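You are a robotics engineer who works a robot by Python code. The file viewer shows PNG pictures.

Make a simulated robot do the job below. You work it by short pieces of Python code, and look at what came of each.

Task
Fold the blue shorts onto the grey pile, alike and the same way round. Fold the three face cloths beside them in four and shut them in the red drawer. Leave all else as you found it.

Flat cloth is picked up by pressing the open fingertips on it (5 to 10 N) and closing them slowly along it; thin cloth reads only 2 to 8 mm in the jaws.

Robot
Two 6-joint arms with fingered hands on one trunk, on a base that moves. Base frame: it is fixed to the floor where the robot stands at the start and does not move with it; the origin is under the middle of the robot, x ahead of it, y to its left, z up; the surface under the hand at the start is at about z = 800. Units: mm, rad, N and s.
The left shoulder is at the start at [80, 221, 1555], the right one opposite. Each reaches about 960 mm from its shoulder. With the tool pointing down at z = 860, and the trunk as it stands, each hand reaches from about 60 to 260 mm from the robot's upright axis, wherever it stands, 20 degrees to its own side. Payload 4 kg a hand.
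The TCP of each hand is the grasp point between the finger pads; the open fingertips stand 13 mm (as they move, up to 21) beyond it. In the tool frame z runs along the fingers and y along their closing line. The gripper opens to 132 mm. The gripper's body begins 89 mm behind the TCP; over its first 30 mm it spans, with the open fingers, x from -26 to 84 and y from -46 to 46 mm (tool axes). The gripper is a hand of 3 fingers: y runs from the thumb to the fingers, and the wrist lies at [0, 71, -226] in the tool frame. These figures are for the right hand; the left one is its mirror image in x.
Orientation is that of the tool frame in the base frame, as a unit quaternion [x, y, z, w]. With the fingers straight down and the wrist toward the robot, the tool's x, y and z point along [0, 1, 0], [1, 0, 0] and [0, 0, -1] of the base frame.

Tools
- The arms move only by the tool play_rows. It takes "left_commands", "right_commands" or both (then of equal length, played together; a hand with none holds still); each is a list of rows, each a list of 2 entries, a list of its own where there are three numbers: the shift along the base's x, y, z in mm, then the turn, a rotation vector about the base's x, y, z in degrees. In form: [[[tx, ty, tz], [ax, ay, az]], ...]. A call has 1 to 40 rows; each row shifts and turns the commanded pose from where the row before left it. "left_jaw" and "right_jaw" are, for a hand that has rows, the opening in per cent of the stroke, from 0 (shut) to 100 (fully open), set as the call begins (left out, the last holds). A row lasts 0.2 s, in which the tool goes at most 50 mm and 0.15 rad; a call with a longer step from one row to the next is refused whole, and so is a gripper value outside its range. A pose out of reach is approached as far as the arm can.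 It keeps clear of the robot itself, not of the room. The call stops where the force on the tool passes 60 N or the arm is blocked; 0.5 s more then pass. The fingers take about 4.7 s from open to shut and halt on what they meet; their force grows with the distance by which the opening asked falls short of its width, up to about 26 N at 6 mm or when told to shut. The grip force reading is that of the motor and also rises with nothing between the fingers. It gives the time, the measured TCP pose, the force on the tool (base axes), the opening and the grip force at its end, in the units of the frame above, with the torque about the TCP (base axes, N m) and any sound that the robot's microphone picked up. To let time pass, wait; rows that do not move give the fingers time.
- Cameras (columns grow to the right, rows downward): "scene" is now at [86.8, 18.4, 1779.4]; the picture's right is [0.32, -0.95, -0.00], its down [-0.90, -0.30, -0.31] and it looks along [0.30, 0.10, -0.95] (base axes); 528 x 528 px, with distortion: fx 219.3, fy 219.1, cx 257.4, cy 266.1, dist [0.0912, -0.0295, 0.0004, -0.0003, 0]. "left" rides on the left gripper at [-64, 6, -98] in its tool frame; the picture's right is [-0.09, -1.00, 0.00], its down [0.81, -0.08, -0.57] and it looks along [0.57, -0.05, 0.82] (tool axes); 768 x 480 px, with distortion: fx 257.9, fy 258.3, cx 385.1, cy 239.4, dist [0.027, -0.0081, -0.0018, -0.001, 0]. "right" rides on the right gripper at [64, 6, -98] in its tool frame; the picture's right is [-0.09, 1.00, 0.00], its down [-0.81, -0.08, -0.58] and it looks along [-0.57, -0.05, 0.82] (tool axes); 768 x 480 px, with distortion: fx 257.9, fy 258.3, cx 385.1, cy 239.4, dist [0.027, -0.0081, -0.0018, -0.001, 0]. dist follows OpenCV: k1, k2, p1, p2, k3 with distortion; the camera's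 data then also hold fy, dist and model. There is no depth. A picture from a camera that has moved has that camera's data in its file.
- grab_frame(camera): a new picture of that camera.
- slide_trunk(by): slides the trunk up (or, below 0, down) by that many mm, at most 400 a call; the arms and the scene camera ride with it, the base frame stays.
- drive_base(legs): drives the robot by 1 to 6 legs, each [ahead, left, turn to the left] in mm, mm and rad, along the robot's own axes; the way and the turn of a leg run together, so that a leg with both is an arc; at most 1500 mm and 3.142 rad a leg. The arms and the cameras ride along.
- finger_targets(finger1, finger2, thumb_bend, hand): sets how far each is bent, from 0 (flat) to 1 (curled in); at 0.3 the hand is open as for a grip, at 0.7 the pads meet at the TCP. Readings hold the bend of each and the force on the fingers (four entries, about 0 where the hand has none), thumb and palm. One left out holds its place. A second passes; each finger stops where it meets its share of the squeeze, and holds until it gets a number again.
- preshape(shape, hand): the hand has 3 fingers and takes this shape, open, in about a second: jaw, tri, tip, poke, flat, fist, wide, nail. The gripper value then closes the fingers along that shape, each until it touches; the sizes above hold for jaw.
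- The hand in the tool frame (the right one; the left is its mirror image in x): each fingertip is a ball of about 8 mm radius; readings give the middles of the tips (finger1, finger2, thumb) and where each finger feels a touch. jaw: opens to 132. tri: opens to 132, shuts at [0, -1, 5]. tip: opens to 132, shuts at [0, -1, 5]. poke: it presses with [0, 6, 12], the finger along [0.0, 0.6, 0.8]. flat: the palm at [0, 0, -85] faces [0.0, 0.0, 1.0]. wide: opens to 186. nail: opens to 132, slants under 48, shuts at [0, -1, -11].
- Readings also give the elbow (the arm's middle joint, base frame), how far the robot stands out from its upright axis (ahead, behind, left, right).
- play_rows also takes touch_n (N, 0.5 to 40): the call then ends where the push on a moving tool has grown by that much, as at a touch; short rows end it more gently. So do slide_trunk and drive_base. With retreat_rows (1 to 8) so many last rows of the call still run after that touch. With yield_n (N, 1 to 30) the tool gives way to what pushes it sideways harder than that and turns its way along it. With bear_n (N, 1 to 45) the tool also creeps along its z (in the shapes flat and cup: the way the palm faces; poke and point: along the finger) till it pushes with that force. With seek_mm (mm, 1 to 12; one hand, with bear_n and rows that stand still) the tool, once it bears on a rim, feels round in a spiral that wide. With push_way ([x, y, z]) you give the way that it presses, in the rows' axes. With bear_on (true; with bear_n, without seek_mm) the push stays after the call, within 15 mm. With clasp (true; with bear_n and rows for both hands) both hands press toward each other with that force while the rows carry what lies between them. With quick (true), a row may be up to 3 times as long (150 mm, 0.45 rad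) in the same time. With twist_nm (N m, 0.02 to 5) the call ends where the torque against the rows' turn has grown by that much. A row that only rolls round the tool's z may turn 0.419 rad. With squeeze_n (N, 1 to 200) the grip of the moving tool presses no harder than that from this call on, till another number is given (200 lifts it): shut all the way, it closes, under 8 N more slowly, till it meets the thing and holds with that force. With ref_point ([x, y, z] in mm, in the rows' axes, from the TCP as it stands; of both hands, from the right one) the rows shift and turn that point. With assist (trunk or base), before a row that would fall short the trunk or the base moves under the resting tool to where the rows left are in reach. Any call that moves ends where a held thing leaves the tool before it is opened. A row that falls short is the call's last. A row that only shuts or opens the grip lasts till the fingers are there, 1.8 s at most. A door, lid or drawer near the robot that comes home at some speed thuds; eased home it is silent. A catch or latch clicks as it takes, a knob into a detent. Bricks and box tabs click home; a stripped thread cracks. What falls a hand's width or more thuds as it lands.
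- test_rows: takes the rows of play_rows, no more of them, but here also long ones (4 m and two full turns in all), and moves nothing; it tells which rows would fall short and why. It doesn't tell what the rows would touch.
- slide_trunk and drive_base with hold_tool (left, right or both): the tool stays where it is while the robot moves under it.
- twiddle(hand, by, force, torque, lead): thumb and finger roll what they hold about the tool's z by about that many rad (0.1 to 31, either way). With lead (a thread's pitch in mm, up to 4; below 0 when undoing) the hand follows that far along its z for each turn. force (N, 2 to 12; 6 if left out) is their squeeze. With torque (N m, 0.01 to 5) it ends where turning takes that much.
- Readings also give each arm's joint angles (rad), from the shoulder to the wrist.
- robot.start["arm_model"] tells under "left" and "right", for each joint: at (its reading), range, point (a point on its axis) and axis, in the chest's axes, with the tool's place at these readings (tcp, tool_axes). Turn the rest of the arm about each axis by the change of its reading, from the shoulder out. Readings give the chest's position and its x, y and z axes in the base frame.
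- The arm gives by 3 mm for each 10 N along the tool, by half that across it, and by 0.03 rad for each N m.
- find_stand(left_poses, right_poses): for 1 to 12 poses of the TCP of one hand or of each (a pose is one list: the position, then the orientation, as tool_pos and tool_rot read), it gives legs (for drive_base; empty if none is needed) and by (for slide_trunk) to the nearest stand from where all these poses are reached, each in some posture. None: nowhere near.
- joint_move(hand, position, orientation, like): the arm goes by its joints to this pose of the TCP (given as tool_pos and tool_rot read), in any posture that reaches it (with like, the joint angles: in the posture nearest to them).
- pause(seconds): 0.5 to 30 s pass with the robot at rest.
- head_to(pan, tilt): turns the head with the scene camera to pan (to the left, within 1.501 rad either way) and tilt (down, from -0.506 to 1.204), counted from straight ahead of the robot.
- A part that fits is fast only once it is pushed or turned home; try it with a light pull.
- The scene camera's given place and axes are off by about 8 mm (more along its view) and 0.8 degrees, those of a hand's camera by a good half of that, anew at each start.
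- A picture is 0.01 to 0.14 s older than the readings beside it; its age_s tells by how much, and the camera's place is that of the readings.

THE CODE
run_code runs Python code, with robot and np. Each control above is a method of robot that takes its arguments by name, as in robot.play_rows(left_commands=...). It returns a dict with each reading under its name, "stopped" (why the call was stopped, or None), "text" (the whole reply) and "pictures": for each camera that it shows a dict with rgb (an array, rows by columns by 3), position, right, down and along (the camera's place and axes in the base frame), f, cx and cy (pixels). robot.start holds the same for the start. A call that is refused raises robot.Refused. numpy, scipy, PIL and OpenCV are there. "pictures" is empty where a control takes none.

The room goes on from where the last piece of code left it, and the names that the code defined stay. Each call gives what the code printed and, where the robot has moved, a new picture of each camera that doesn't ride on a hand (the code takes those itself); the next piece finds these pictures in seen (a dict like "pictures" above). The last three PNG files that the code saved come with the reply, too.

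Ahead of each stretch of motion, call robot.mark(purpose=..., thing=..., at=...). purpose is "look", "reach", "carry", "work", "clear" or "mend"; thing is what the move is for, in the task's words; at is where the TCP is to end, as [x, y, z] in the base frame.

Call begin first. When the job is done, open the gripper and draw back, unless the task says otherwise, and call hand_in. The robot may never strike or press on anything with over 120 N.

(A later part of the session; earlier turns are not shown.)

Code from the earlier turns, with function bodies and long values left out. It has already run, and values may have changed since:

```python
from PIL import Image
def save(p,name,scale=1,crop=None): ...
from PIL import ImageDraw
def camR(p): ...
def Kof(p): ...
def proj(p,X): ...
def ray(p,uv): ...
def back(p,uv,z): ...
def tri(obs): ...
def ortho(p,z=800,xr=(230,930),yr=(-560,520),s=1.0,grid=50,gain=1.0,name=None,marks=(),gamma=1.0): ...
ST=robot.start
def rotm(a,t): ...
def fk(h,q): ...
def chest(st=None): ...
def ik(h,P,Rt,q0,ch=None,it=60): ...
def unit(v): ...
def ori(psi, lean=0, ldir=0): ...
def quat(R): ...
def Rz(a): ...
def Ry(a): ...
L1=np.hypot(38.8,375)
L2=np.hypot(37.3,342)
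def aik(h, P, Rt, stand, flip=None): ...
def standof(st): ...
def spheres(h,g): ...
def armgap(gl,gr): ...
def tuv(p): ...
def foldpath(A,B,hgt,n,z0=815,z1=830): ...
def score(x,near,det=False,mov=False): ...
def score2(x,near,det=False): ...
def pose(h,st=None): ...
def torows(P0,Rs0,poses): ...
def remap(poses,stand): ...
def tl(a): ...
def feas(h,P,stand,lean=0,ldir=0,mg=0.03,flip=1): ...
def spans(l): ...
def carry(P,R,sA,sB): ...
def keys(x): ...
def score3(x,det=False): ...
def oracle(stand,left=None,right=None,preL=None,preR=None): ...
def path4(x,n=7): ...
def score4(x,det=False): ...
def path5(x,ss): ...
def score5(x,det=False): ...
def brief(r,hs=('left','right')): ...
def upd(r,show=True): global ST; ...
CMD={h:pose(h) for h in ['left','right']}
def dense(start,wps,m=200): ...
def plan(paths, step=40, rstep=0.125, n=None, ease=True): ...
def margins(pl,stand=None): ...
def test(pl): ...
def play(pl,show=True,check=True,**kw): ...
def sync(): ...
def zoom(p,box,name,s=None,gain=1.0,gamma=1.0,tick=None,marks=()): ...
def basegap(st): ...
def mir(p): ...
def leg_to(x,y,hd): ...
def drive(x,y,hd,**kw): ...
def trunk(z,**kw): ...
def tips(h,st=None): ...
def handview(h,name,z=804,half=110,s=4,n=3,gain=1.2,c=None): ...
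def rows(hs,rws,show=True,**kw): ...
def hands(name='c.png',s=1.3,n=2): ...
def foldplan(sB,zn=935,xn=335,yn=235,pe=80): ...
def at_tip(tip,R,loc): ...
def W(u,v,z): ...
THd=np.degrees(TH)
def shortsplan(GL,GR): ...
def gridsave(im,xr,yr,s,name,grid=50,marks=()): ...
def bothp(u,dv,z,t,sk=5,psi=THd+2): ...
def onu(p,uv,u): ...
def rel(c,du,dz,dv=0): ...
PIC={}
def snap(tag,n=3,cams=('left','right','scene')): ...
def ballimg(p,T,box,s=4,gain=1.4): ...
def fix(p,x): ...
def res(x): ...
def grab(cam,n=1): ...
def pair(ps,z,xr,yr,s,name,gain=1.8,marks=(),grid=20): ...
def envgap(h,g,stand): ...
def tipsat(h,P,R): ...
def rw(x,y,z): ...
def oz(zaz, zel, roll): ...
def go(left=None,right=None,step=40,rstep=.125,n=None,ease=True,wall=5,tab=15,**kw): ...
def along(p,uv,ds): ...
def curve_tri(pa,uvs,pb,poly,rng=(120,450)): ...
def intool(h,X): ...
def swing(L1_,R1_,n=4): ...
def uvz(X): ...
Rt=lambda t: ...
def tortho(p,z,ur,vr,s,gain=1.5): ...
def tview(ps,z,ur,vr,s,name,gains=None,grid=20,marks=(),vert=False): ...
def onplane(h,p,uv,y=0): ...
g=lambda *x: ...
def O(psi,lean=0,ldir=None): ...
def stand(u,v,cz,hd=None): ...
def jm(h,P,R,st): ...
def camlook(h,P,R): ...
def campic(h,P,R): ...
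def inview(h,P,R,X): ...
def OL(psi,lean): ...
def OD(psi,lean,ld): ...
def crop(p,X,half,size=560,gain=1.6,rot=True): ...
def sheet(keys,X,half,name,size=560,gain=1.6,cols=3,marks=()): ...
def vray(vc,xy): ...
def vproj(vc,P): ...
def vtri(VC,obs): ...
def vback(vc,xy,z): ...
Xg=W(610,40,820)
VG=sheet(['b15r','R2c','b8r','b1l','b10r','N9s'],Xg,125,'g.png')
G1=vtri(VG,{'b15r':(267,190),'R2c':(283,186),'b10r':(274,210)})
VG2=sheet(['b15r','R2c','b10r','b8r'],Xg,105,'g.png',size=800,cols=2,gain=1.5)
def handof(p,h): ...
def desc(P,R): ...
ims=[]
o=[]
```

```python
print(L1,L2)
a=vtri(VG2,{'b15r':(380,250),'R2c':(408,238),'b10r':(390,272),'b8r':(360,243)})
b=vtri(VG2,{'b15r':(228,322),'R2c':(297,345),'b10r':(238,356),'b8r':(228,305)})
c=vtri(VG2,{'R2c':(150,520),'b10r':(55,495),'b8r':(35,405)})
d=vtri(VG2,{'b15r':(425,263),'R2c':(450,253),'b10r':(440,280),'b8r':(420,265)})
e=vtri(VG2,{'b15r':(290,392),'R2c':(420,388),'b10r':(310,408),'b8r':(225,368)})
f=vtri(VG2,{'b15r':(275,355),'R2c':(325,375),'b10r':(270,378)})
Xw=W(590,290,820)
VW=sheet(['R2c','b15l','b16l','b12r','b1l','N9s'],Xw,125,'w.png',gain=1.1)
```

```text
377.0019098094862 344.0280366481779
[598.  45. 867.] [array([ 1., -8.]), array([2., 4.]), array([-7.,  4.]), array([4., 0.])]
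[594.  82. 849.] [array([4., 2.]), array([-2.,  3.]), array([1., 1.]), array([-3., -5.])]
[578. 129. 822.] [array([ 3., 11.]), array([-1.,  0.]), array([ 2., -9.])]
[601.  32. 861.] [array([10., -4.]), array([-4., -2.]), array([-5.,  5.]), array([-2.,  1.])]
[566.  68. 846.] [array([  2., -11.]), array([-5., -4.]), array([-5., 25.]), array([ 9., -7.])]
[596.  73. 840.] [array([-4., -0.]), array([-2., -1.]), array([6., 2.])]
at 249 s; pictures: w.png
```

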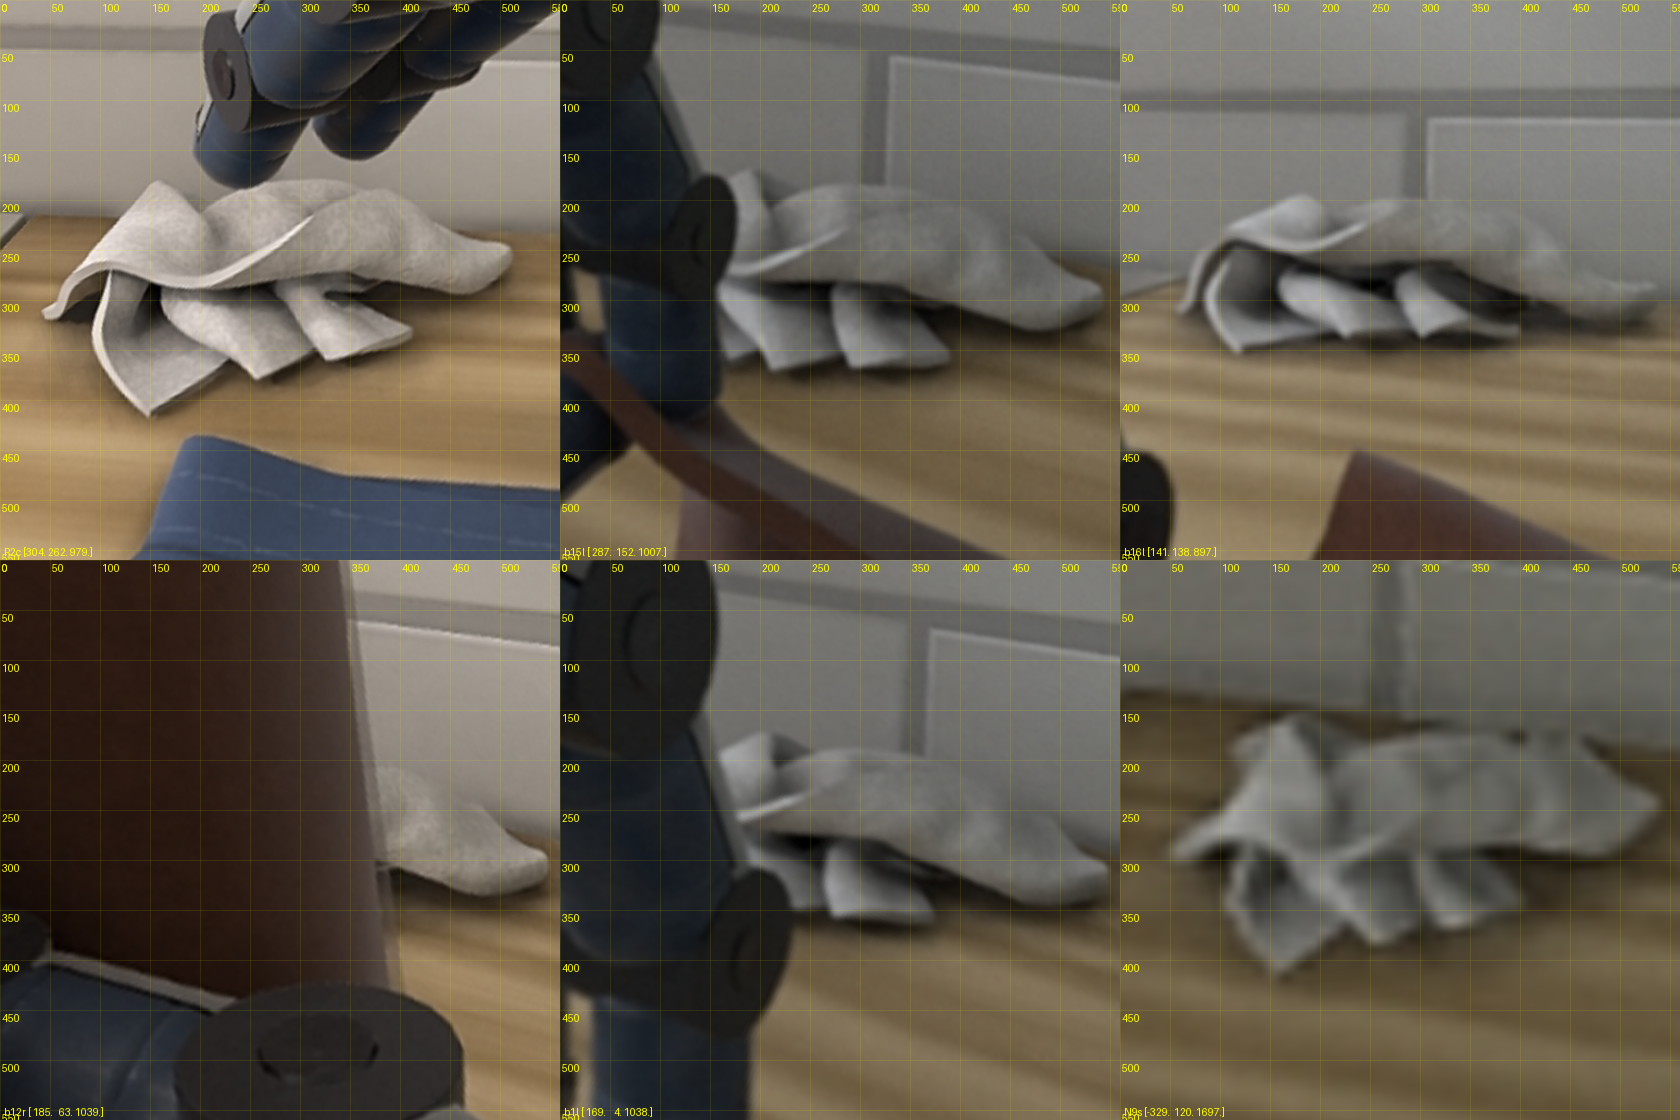

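```python
def OZ(az,el,ro): return oz(az+THd,el,ro)
st=standof(ST); print(desc(*CMD['left']),desc(*CMD['right']))
def show(h,P,R,st):
    a=aik(h,P,R,st,1)[0]; print(h,desc(P,R),'jm',round(a[0],2),np.round(a[1],2),np.round(envgap(h,a[2],st)))
show('left',W(78,212,1005),OZ(-57,-8,-85),st)
show('right',W(343,-8,1030),OZ(12,-25,15),st)
st2=stand(-275,185,1345)
for P,R in [(W(480,70,905),OZ(12,-25,15)),(W(560,80,880),OZ(12,-22,20)),(W(618,85,862),OZ(12,-22,20)),(W(618,68,865),OZ(20,-22,15))]: show('right',P,R,st2)
print(Rz(-np.radians(THd))@OZ(12,-22,20))
L=[(W(-110,70,915),OZ(-10,-55,135)),(W(-50,135,960),OZ(-25,-45,70)),(W(20,185,990),OZ(-42,-28,-10)),(W(78,212,1005),OZ(-57,-8,-85))]
Rr=[(W(130,-200,930),OZ(8,-37,70)),(W(200,-140,975),OZ(10,-33,50)),(W(280,-70,1010),OZ(11,-28,30)),(W(343,-8,1030),OZ(12,-25,15))]
for p_ in L: show('left',*p_,st)
pl=plan({'left':L,'right':Rr},step=45,rstep=.14);print(margins(pl));print(test(pl))
```

```text
[-140.   10.  880.] az0 el-60 roll172 [  80. -230.  890.] az10 el-40 roll85
left [  78.  212. 1005.] az-57 el-8 roll-85 jm 0.01 [ 0.31 -0.03  0.    1.55  1.37 -2.   -0.1 ] [174. 592.  97.]
right [ 343.   -8. 1030.] az12 el-25 roll15 jm 0.61 [-0.1   0.37  0.    1.46  0.21 -1.4   0.07] [235. 276. 137.]
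right [480.  70. 905.] az12 el-25 roll15 jm 0.6 [-0.1   0.37  0.    1.46  0.22 -1.4   0.07] [110. 191. 137.]
right [560.  80. 880.] az12 el-22 roll20 jm 0.54 [-0.09  0.6   0.    0.99  0.31 -1.12  0.03] [ 79. 112. 166.]
right [618.  85. 862.] az12 el-22 roll20 jm -0.06 [-0.09  0.99  0.    0.21  0.41 -0.75 -0.15] [ 61.  54. 207.]
right [618.  68. 865.] az20 el-22 roll15 jm -0.1 [-0.04  1.    0.    0.21  0.43 -0.82 -0.39] [ 64.  53. 215.]
[[-0.07004988  0.41543266  0.90692266]
 [ 0.94579635 -0.26135814  0.19277236]
 [ 0.31711555  0.87126783 -0.37460659]]
left [-110.   70.  915.] az-10 el-55 roll135 jm 0.28 [-1.39 -0.27  0.    1.87 -1.2  -1.73 -1.09] [222. 456.  -1.]
left [-50. 135. 960.] az-25 el-45 roll70 jm 0.33 [-0.98 -0.41  0.    2.16 -0.81 -1.68 -0.54] [214. 541.  69.]
left [ 20. 185. 990.] az-42 el-28 roll-10 jm 0.37 [-0.08 -0.37  0.    2.2   0.32 -1.58 -0.5 ] [204. 611.  69.]
left [  78.  212. 1005.] az-57 el-8 roll-85 jm 0.01 [ 0.31 -0.03  0.    1.55  1.37 -2.   -0.1 ] [174. 592.  97.]
{'left': {'jm': 0.01, 'tab': 174, 'wall': 413, 'dq': 0.14}, 'right': {'jm': 0.34, 'tab': 127, 'wall': 80, 'dq': 0.05}, 'gap': 18, 'n': 31}
every row is in reach
at 249 s; pictures: scene
```

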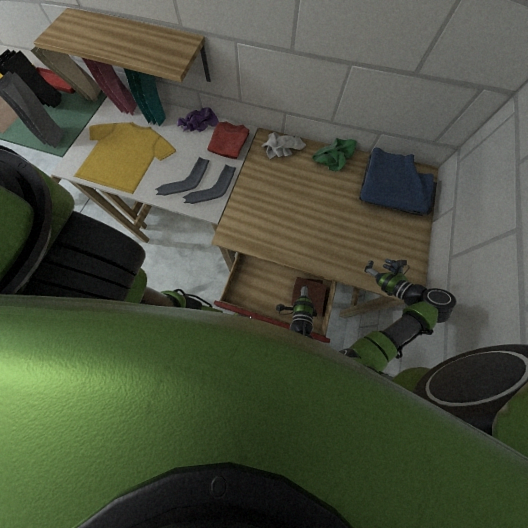

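```python
p=PIC['N6r']
for z in (100,200,300,400): print(z,[uvz(back(p,np.array(px)/1.5,z))-[-410,107,0] for px in [(410,550),(490,620),(417,634),(462,565)]])
st2=stand(-262,185,1300)
for P,R in [(W(490,75,900),OZ(10,-20,-22)),(W(560,80,875),OZ(10,-20,-25)),(W(618,85,860),OZ(12,-20,-25)),(W(618,68,865),OZ(20,-20,-22))]: show('right',P,R,st2)
L=[(W(-110,70,920),OZ(-10,-55,135)),(W(-50,135,980),OZ(-25,-45,70)),(W(15,185,1025),OZ(-40,-28,-10)),(W(65,212,1048),OZ(-52,-8,-85))]
Rr=[(W(125,-205,935),OZ(8,-37,68)),(W(195,-145,990),OZ(10,-32,38)),(W(275,-72,1040),OZ(10,-26,6)),(W(340,-3,1070),OZ(10,-20,-22))]
pl=plan({'left':L,'right':Rr},step=45,rstep=.145);print(margins(pl));print(test(pl))
```

```text
100 [array([221., -30., 100.]), array([ 125., -226.,  100.]), array([ 77., -89., 100.]), array([ 212., -144.,  100.])]
200 [array([247., -65., 200.]), array([ 162., -239.,  200.]), array([ 119., -117.,  200.]), array([ 239., -167.,  200.])]
300 [array([ 273., -100.,  300.]), array([ 199., -252.,  300.]), array([ 161., -146.,  300.]), array([ 266., -189.,  300.])]
400 [array([ 299., -135.,  400.]), array([ 236., -266.,  400.]), array([ 204., -175.,  400.]), array([ 294., -212.,  400.])]
right [490.  75. 900.] az10 el-20 roll-22 jm 0.64 [-0.21  0.34  0.    1.58 -0.27 -1.37 -0.21] [ 91. 182. 124.]
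right [560.  80. 875.] az10 el-20 roll-25 jm 0.82 [-0.2   0.52  0.    1.21 -0.31 -1.19 -0.2 ] [ 63. 112. 146.]
right [618.  85. 860.] az12 el-20 roll-25 jm 0.3 [-0.18  0.74  0.    0.79 -0.32 -0.98 -0.19] [ 48.  54. 173.]
right [618.  68. 865.] az20 el-20 roll-22 jm 0.34 [-0.1   0.73  0.    0.83 -0.13 -0.97 -0.43] [ 56.  53. 180.]
{'left': {'jm': 0.05, 'tab': 215, 'wall': 413, 'dq': 0.14}, 'right': {'jm': 0.33, 'tab': 128, 'wall': 80, 'dq': 0.05}, 'gap': 18, 'n': 30}
every row is in reach
at 249 s; pictures: scene
```

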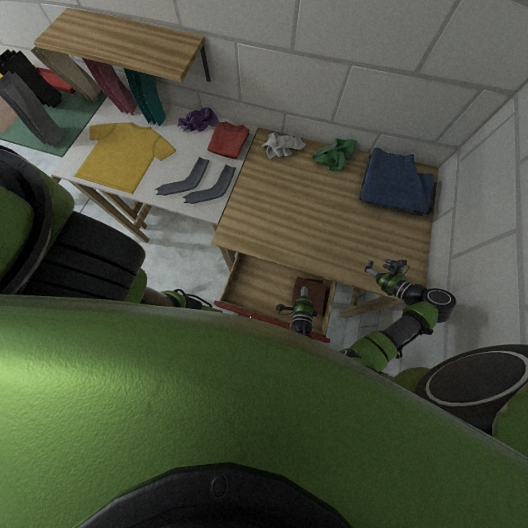

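```python
robot.mark(purpose='reach',thing='green face cloth',at=W(488,75,900).tolist())
r=play(pl,check=False,left_jaw=24,right_jaw=24)
assert not r['stopped']
r=trunk(1300); assert not r['stopped']
p=W(-262,185,0); r=drive(p[0],p[1],np.radians(THd))
print(desc(*pose('left')),desc(*pose('right')))
l,r_,s=snap('G0',4)
save(r_,'r.png',1.5)
Xc=W(600,70,848)
VG=sheet(['G0r','G0s','G0l'],Xc,90,'g.png',gain=1.5,size=620,marks=[G1])
```

```text
t 256.2 stopped: None | stand [-133.4, 144.6, -0.095, 1470.1]
  left [350.2, 205.2, 1047.3] F [-0.9, 0.9, 5.2] gap 31.6 grip 0.0 ff [0.0, 0.1, 0.0, 0.1, 0.0, 0.1] q [0.326, -0.131, 0.0, 1.787, 1.435, -1.95, 0.049]
  right [601.4, -35.2, 1070.5] F [0.3, 0.3, 0.0] gap 31.5 grip 0.1 ff [0.0, 0.0, 0.0, 0.0, 0.0, 0.0] q [-0.218, 0.326, 0.0, 1.6, -0.267, -1.379, -0.216]
  > left joints allow a turn about the tool's z of: [2.793, -2.967]
  > right joints allow a turn about the tool's z of: [3.316, -2.618]
t 258.7 stopped: None | stand [-133.4, 144.6, -0.095, 1299.7]
  left [350.4, 205.4, 878.5] F [-0.9, 0.9, 5.6] gap 31.6 grip 0.0 ff [0.0, 0.0, 0.0, 0.1, 0.0, 0.0] q [0.326, -0.131, 0.0, 1.792, 1.436, -1.95, 0.054]
  right [601.3, -35.2, 901.3] F [0.3, -0.2, 0.1] gap 31.5 grip 0.1 ff [0.0, 0.0, 0.0, 0.1, 0.0, 0.1] q [-0.218, 0.328, 0.0, 1.602, -0.267, -1.382, -0.216]
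leg [ 1.49929e+02  7.96190e+01 -1.00000e-03]
t 260.9 stopped: None | stand [19.5, 208.5, -0.096, 1299.6]
  left [503.6, 268.6, 878.0] F [-0.7, 0.4, 5.3] gap 31.6 grip 0.3 ff [0.1, 0.0, 0.1, 0.0, 0.1, 0.0] q [0.325, -0.133, 0.0, 1.791, 1.433, -1.948, 0.052]
  right [754.2, 27.8, 901.1] F [0.6, 0.0, 0.3] gap 31.5 grip 0.1 ff [0.0, 0.0, 0.0, 0.0, 0.0, 0.1] q [-0.218, 0.326, 0.0, 1.602, -0.267, -1.382, -0.216]
[15.2, 202.9, -0.096] [780.0, 290.0, 380.0, 310.0]
[212. 290. 878.] az-52 el-8 roll-85 [484.  75. 901.] az10 el-20 roll-22
at 261 s; pictures: scene, r.png, g.png
```

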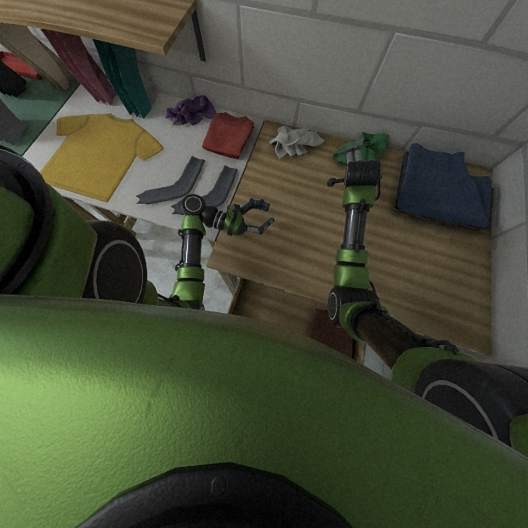

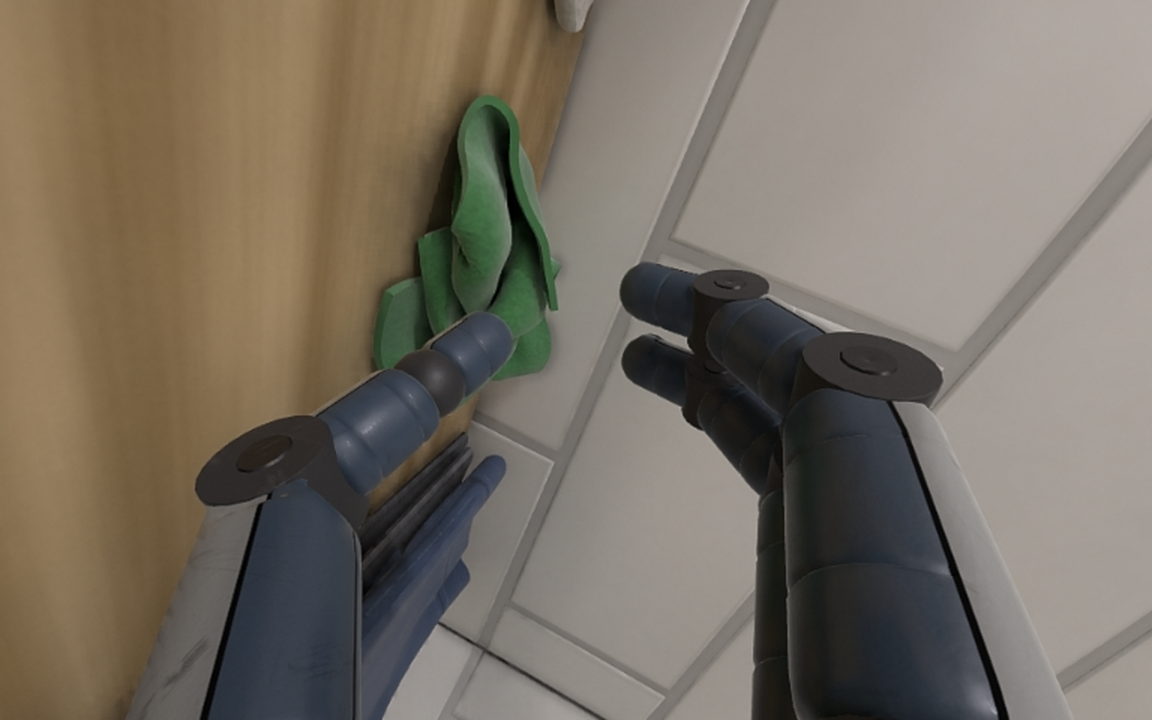

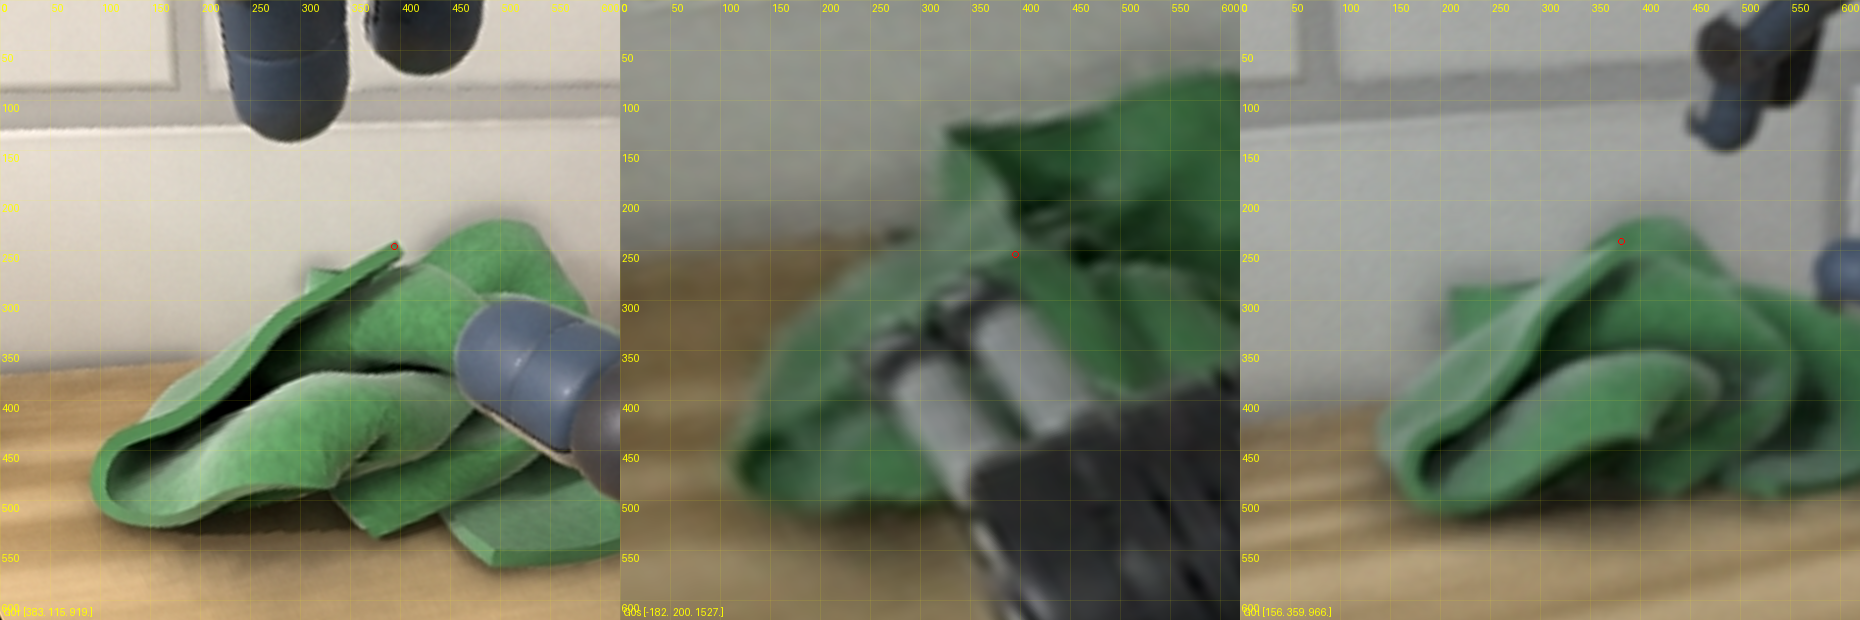

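```python
def thumb_at(X,R,gap): return (X-R@np.array([0,-(gap/2+8.7),4.2]),R)
Rg=OZ(14,-26,-24); print(np.round(Rz(-np.radians(THd))@Rg,2))
st=standof(ST)
for X in [W(545,72,870),W(572,75,857),W(586,76,846),W(616,70,851)]: show('right',*thumb_at(X,Rg,53),st)
robot.mark(purpose='reach',thing='green face cloth',at=thumb_at(W(616,70,851),Rg,8)[0].tolist())
r=go(right=[thumb_at(W(540,72,871),Rg,53),thumb_at(W(568,75,859),Rg,53),thumb_at(W(582,76,849),Rg,53)],step=18,right_jaw=40)
l,r_,s=snap('G1',3)
print([uvz(t) for t in tips('right')])
VG=sheet(['G1r','G1l'],Xc,70,'g.png',gain=1.5,size=800,cols=2,marks=[G1])
```

```text
[[-0.39  0.29  0.87]
 [ 0.84  0.49  0.22]
 [-0.37  0.82 -0.44]]
right [552.  88. 901.] az14 el-26 roll-24 jm 0.64 [-0.19  0.57  0.    1.27 -0.25 -1.37 -0.32] [100. 120. 152.]
right [579.  91. 888.] az14 el-26 roll-24 jm 0.68 [-0.19  0.65  0.    1.09 -0.25 -1.27 -0.3 ] [ 87.  93. 162.]
right [593.  92. 877.] az14 el-26 roll-24 jm 0.51 [-0.19  0.7   0.    0.97 -0.26 -1.21 -0.29] [ 76.  79. 167.]
right [623.  86. 882.] az14 el-26 roll-24 jm 0.26 [-0.17  0.82  0.    0.76 -0.26 -1.12 -0.28] [ 81.  49. 182.]
{'right': {'jm': 0.56, 'tab': 79, 'wall': 82, 'dq': 0.09}, 'gap': 184, 'n': 9}
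t 263.2 stopped: None | stand [20.5, 208.7, -0.096, 1299.6]
  left [504.0, 268.7, 877.6] F [-0.9, 0.5, 5.4] gap 31.6 grip 0.1 ff [0.0, 0.0, 0.0, 0.1, 0.1, 0.0] q [0.325, -0.133, 0.0, 1.792, 1.433, -1.948, 0.052]
  right [859.5, 35.5, 879.6] F [0.7, 0.2, 0.2] gap 52.4 grip 0.0 ff [0.0, 0.0, 0.0, 0.1, 0.1, 0.0] q [-0.192, 0.677, 0.0, 1.028, -0.25, -1.239, -0.298]
  > right joints allow a turn about the tool's z of: [3.491, -2.443]
[array([598., 120., 901.]), array([607., 101., 910.]), array([582.,  77., 848.])]
at 263 s; pictures: scene, g.png
```

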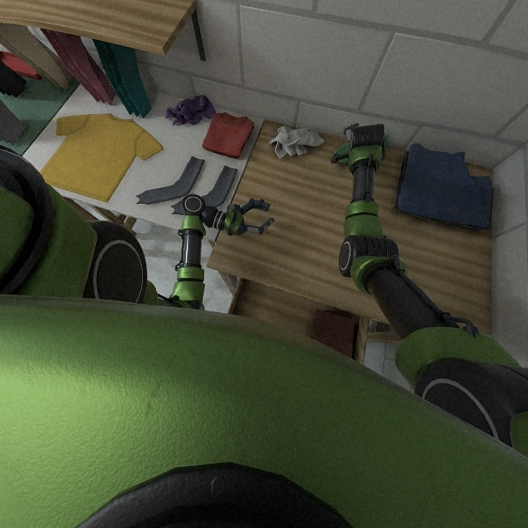

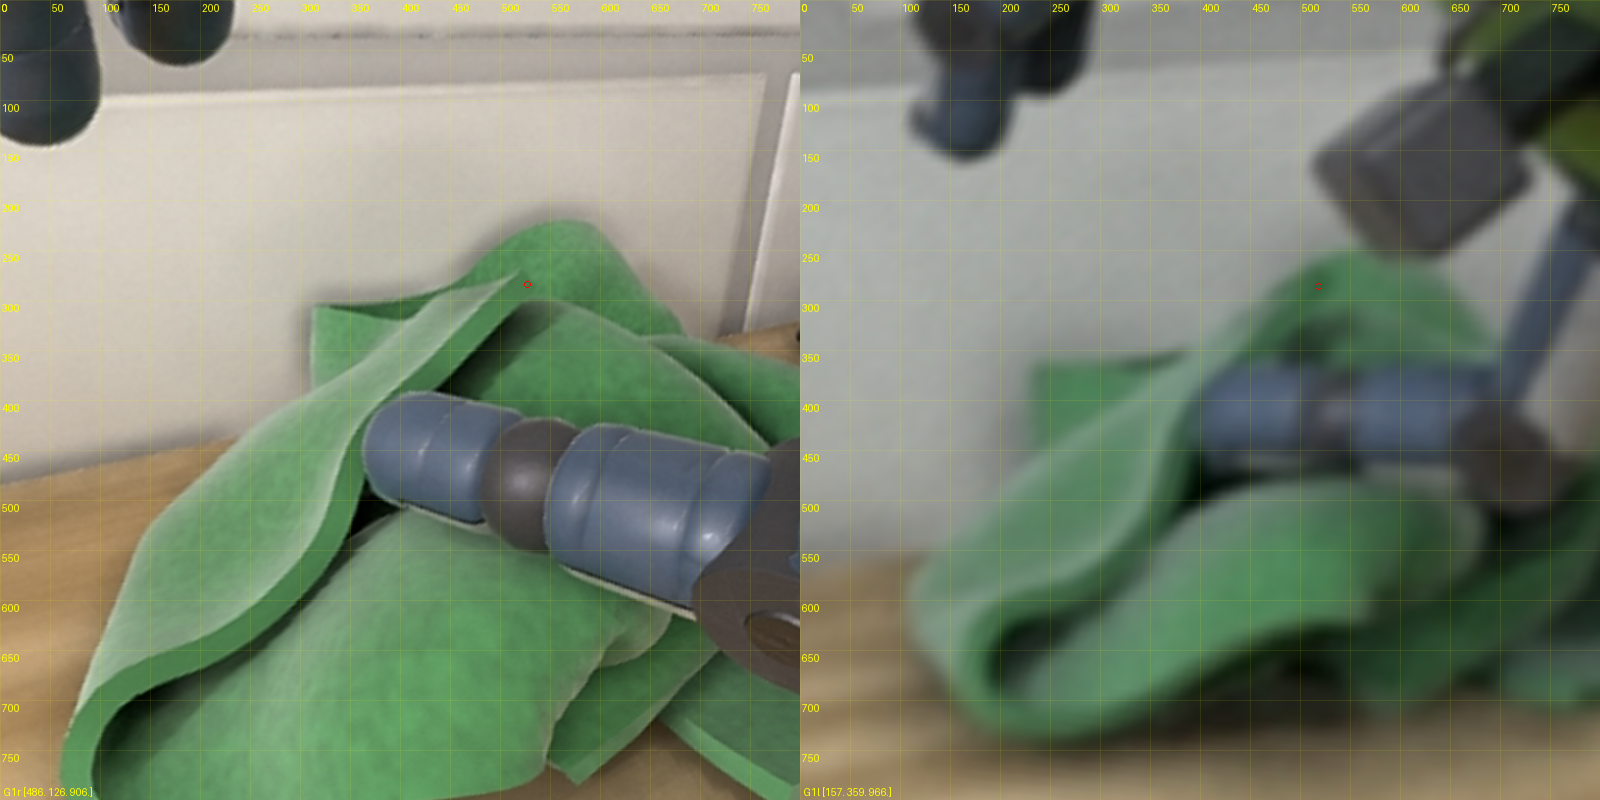

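```python
r=go(right=[thumb_at(W(588,72,843),Rg,53),thumb_at(W(600,71,843),Rg,53),thumb_at(W(611,69,848),Rg,53),thumb_at(W(616,68,853),Rg,53)],n=7)
l,r_,s=snap('G2',3)
print([uvz(t) for t in tips('right')])
VG=sheet(['G2r','G2l'],Xc,70,'g.png',gain=1.5,size=800,cols=2,marks=[G1])
```

```text
{'right': {'jm': 0.28, 'tab': 73, 'wall': 48, 'dq': 0.05}, 'gap': 209, 'n': 7}
t 265.3 stopped: None | stand [20.7, 208.7, -0.096, 1299.6]
  left [504.0, 268.7, 877.6] F [-1.0, 0.6, 5.2] gap 31.6 grip 0.0 ff [0.0, 0.0, 0.0, 0.0, 0.0, 0.1] q [0.325, -0.133, 0.0, 1.792, 1.433, -1.948, 0.052]
  right [893.1, 24.3, 883.0] F [0.7, 0.1, -0.3] gap 52.4 grip 0.0 ff [0.1, 0.0, 0.0, 0.1, 0.0, 0.0] q [-0.169, 0.81, 0.0, 0.796, -0.248, -1.138, -0.295]
  > right joints allow a turn about the tool's z of: [3.491, -2.269]
[array([632., 112., 904.]), array([642.,  93., 913.]), array([616.,  69., 852.])]
at 265 s; pictures: scene, g.png
```

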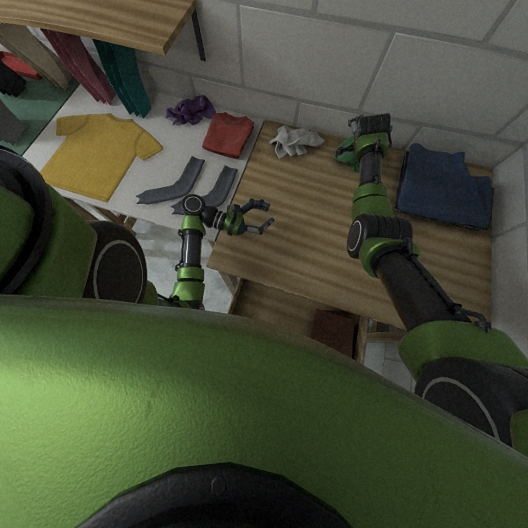

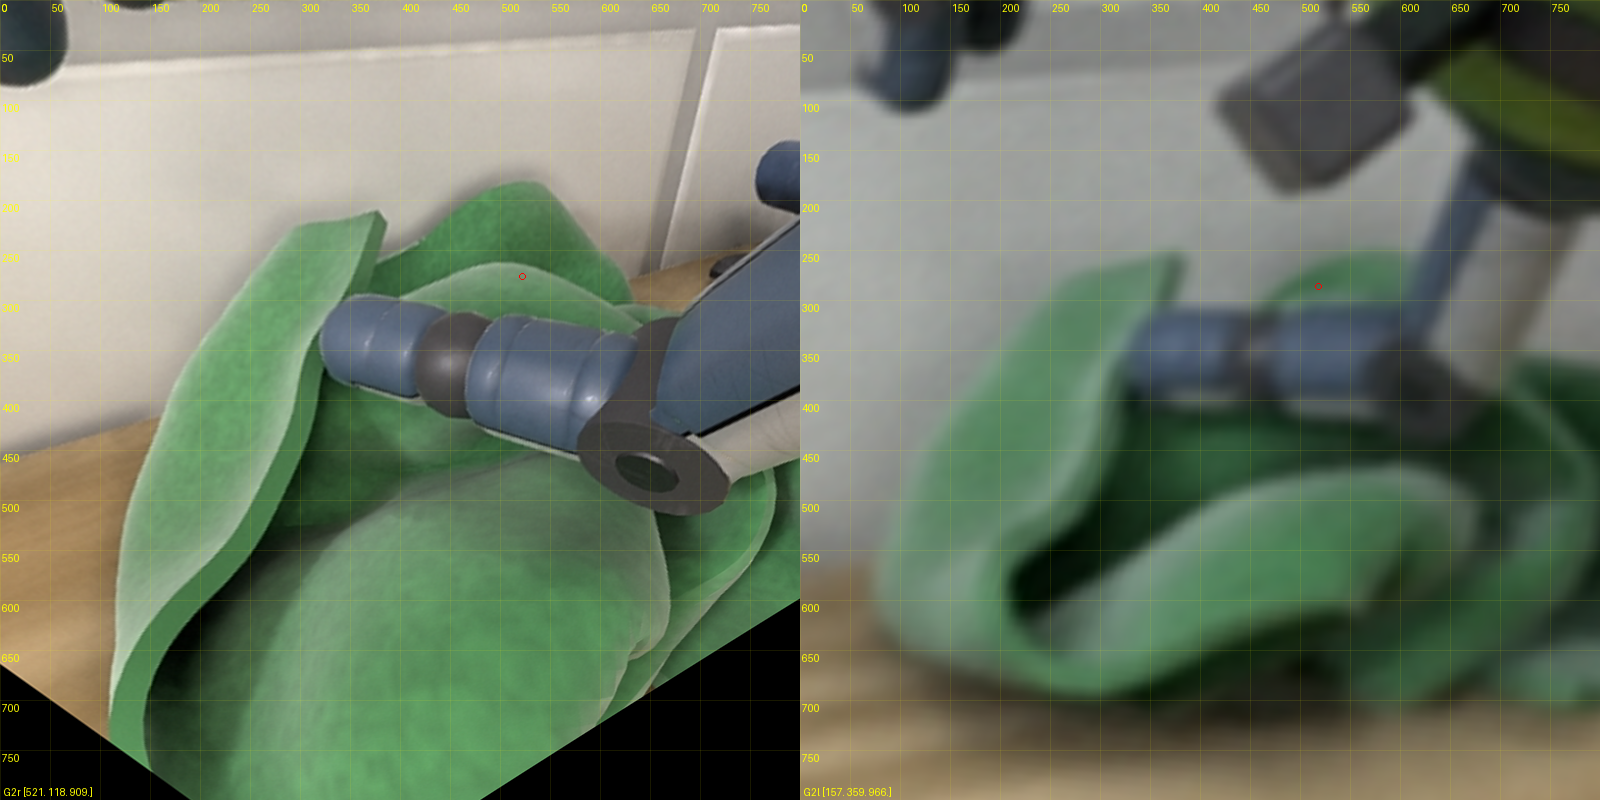

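```python
robot.mark(purpose='mend',thing='green face cloth',at=thumb_at(W(616,62,841),Rg,53)[0].tolist())
r=go(right=[thumb_at(W(616,62,841),Rg,53)],n=2)
l,r_,s=snap('G3',3)
print([uvz(t) for t in tips('right')])
VG=sheet(['G3r','G3l'],Xc,70,'g.png',gain=1.5,size=800,cols=2,marks=[G1])
```

```text
{'right': {'jm': 0.25, 'tab': 71, 'wall': 48, 'dq': 0.02}, 'gap': 227, 'n': 2}
t 266.4 stopped: None | stand [20.7, 208.7, -0.096, 1299.6]
  left [504.0, 268.8, 877.6] F [-0.6, 0.2, 5.5] gap 31.6 grip 0.1 ff [0.1, 0.1, 0.0, 0.0, 0.1, 0.1] q [0.325, -0.133, 0.0, 1.792, 1.433, -1.948, 0.052]
  right [892.3, 18.7, 870.9] F [0.5, 0.1, -0.1] gap 52.4 grip 0.1 ff [0.0, 0.1, 0.0, 0.0, 0.1, 0.0] q [-0.161, 0.81, 0.0, 0.759, -0.248, -1.101, -0.295]
  > right joints allow a turn about the tool's z of: [3.491, -2.269]
[array([632., 107., 892.]), array([642.,  87., 901.]), array([616.,  63., 839.])]
at 266 s; pictures: scene, g.png
```

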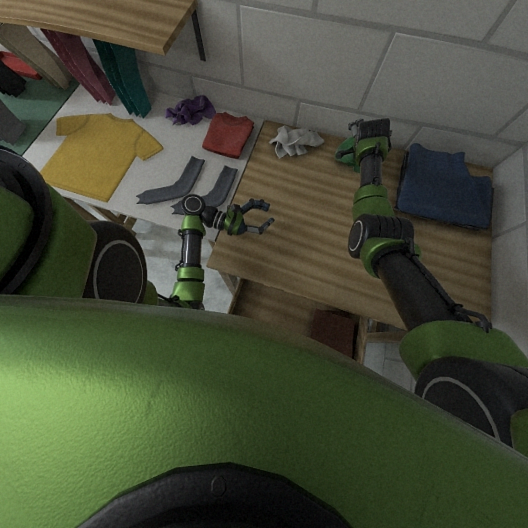

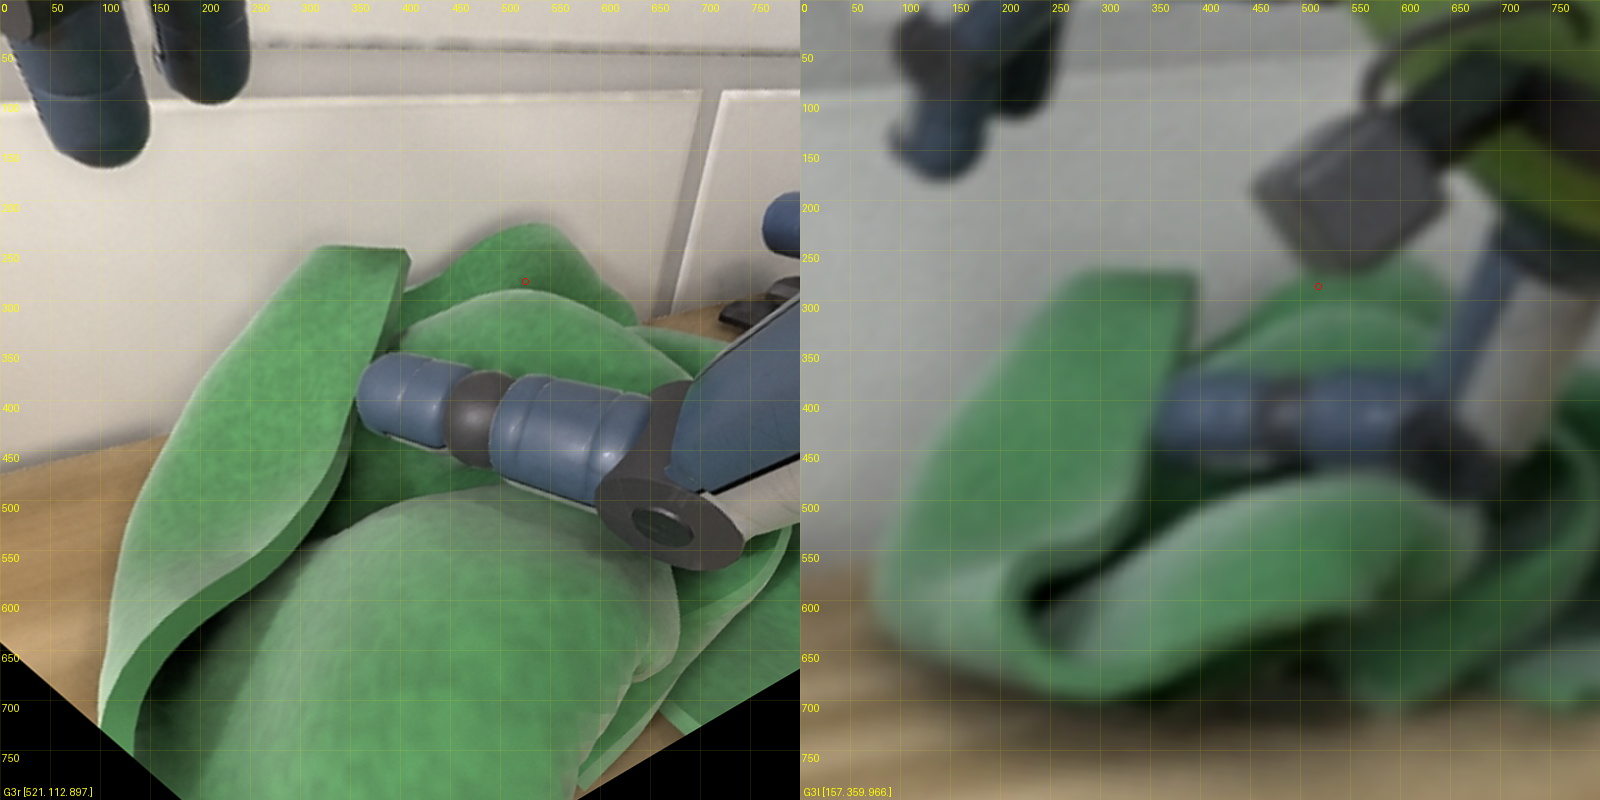

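```python
Rg2=OZ(12,-22,-45)
for X in [W(614,52,851),W(630,54,852),W(640,56,853)]: show('right',*thumb_at(X,Rg2,53),standof(ST))
r=go(right=[thumb_at(W(613,52,851),Rg2,53)],n=4)
l,r_,s=snap('G4',3)
print([uvz(t) for t in tips('right')])
VG=sheet(['G4r','G4l'],Xc,70,'g.png',gain=1.5,size=800,cols=2,marks=[G1])
```

```text
right [614.  77. 876.] az12 el-22 roll-45 jm 0.38 [-0.2   0.71  0.    0.87 -0.57 -1.   -0.33] [ 49.  57. 167.]
right [630.  79. 877.] az12 el-22 roll-45 jm 0.24 [-0.2   0.79  0.    0.73 -0.59 -0.95 -0.29] [ 50.  41. 175.]
right [640.  81. 878.] az12 el-22 roll-45 jm 0.15 [-0.2   0.85  0.    0.62 -0.61 -0.91 -0.26] [ 51.  31. 181.]
{'right': {'jm': 0.28, 'tab': 48, 'wall': 50, 'dq': 0.1}, 'gap': 198, 'n': 4}
t 267.7 stopped: None | stand [20.6, 208.8, -0.096, 1299.6]
  left [504.1, 268.7, 877.5] F [-0.9, 0.3, 5.5] gap 31.6 grip 0.0 ff [0.0, 0.1, 0.1, 0.0, 0.0, 0.0] q [0.325, -0.133, 0.0, 1.792, 1.433, -1.948, 0.052]
  right [883.3, 18.2, 875.2] F [1.4, 0.1, -0.3] gap 52.4 grip 0.1 ff [0.1, 0.1, 0.1, 0.0, 0.0, 0.0] q [-0.206, 0.705, 0.0, 0.887, -0.562, -1.014, -0.34]
  > right joints allow a turn about the tool's z of: [3.84, -1.92]
[array([617., 111., 887.]), array([627.,  97., 903.]), array([614.,  52., 850.])]
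at 268 s; pictures: scene, g.png
```

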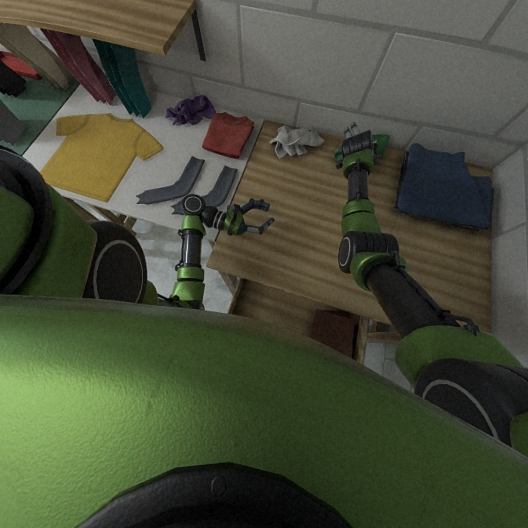

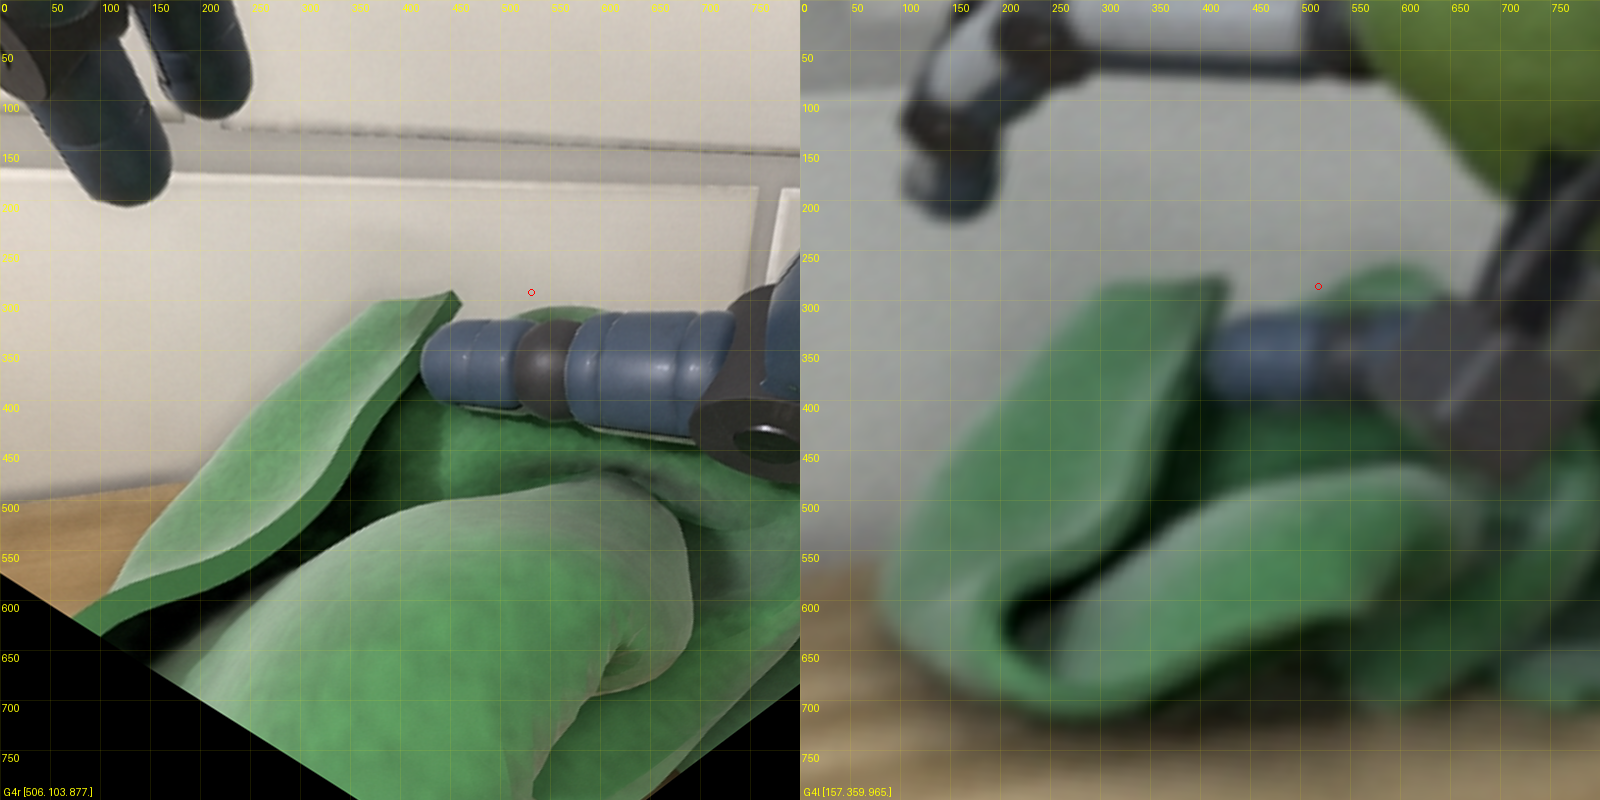

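```python
c0=vtri(VG,{'G4r':(455,297),'G4l':(424,280)})
c1=vtri(VG,{'G4r':(343,455),'G4l':(352,450)})
c2=vtri(VG,{'G4r':(375,300),'G4l':(305,285)})
for nm,pts in [('edge',[(410,352),(362,420),(315,495),(250,545)])]:
    poly=np.array([(424,280),(400,330),(372,390),(352,450),(335,510),(305,545),(250,565),(205,590)],float)
    for q in pts:
        best=None
        for i in range(len(poly)-1):
            for t in np.linspace(0,1,12):
                xy=poly[i]*(1-t)+poly[i+1]*t
                d1,d2=vray(VG['G4r'],q),vray(VG['G4l'],xy);p1,p2=VG['G4r']['pos'],VG['G4l']['pos']
                n=np.cross(d1,d2);e=abs((p2-p1)@n)/np.linalg.norm(n)
                s_=np.cross(p2-p1,d2)@n/(n@n)
                if best is None or e<best[0]: best=(e,p1+d1*s_)
        print(q,round(best[0],2),uvz(best[1]))
VS=sheet(['G4s','G0s'],Xc,110,'g.png',gain=1.6,size=700,cols=2,marks=[c0,c1,c2])
```

```text
[627.  47. 863.] [array([ 1., -2.]), array([-1.,  2.])]
[598.  81. 840.] [array([-1., -3.]), array([1., 2.])]
[650.  59. 860.] [array([ 0., -0.]), array([-0.,  0.])]
(410, 352) 0.01 [614.  63. 853.]
(362, 420) 0.05 [603.  76. 844.]
(315, 495) 0.04 [592.  87. 836.]
(250, 545) 0.0 [616.  96. 816.]
at 268 s; pictures: g.png
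```

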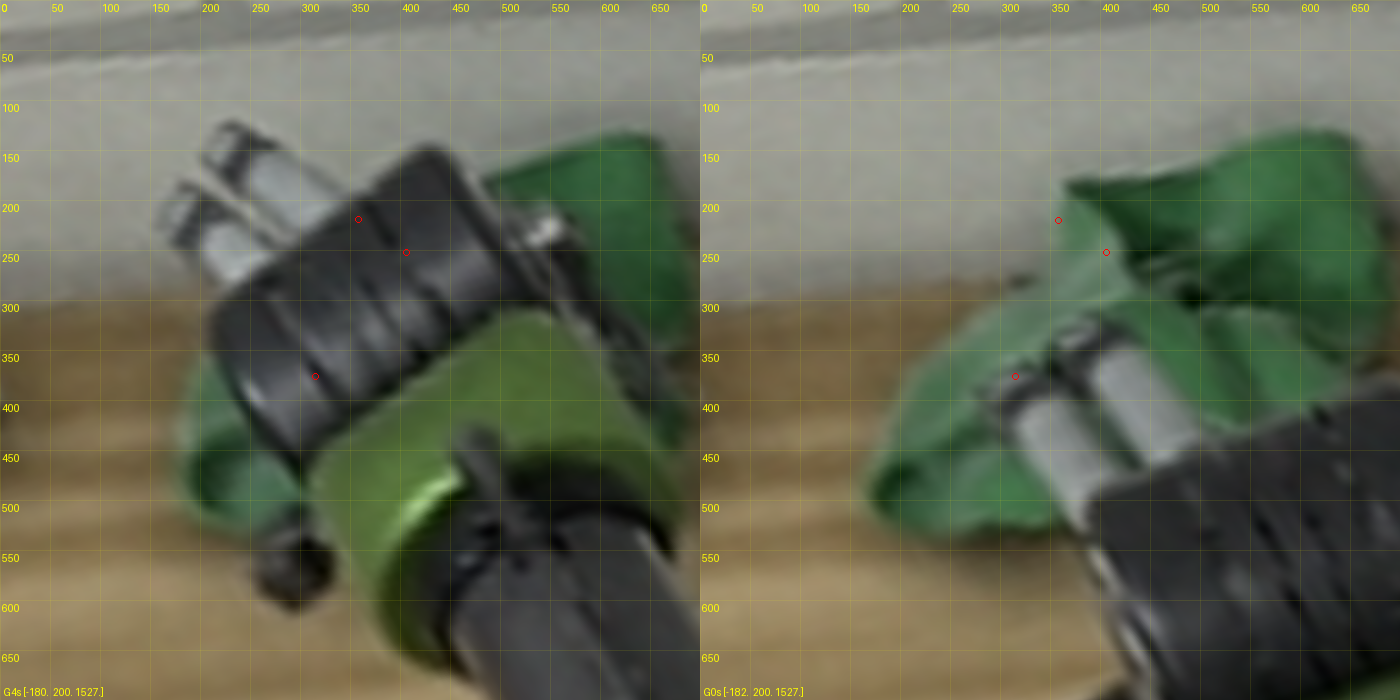

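```python
def edgetri(VC,ka,pa,kb,poly):
    poly=np.array(poly,float);out=[]
    for q in pa:
        best=None
        for i in range(len(poly)-1):
            for t in np.linspace(0,1,25):
                xy=poly[i]*(1-t)+poly[i+1]*t
                d1,d2=vray(VC[ka],q),vray(VC[kb],xy);p1,p2=VC[ka]['pos'],VC[kb]['pos']
                n=np.cross(d1,d2);e=abs((p2-p1)@n)/np.linalg.norm(n);s_=np.cross(p2-p1,d2)@n/(n@n)
                if best is None or e<best[0]: best=(e,p1+d1*s_)
        print(q,round(best[0],2),uvz(best[1]));out.append(best[1])
    return out
VA=sheet(['G2r','G2l','G3r','G3l','G4r','G4l'],Xc,70,'tmp.bmp',gain=1.5,size=800,cols=2)
vtri(VA,{'G2r':(383,217),'G2l':(378,258)});vtri(VA,{'G3r':(407,254),'G3l':(394,276)})
vtri(VA,{'G2r':(297,228),'G2l':(283,268)});vtri(VA,{'G3r':(320,247),'G3l':(280,273)})
VB=sheet(['G2r','G3r','G4r'],W(618,60,853),40,'g.png',gain=1.6,size=620,cols=3)
```

```text
[642.  48. 865.] [array([3., 1.]), array([-3., -1.])]
[631.  51. 864.] [array([2., 2.]), array([-2., -2.])]
[643.  68. 865.] [array([3., 3.]), array([-3., -3.])]
[650.  64. 863.] [array([0., 1.]), array([-1., -1.])]
at 268 s; pictures: g.png
```

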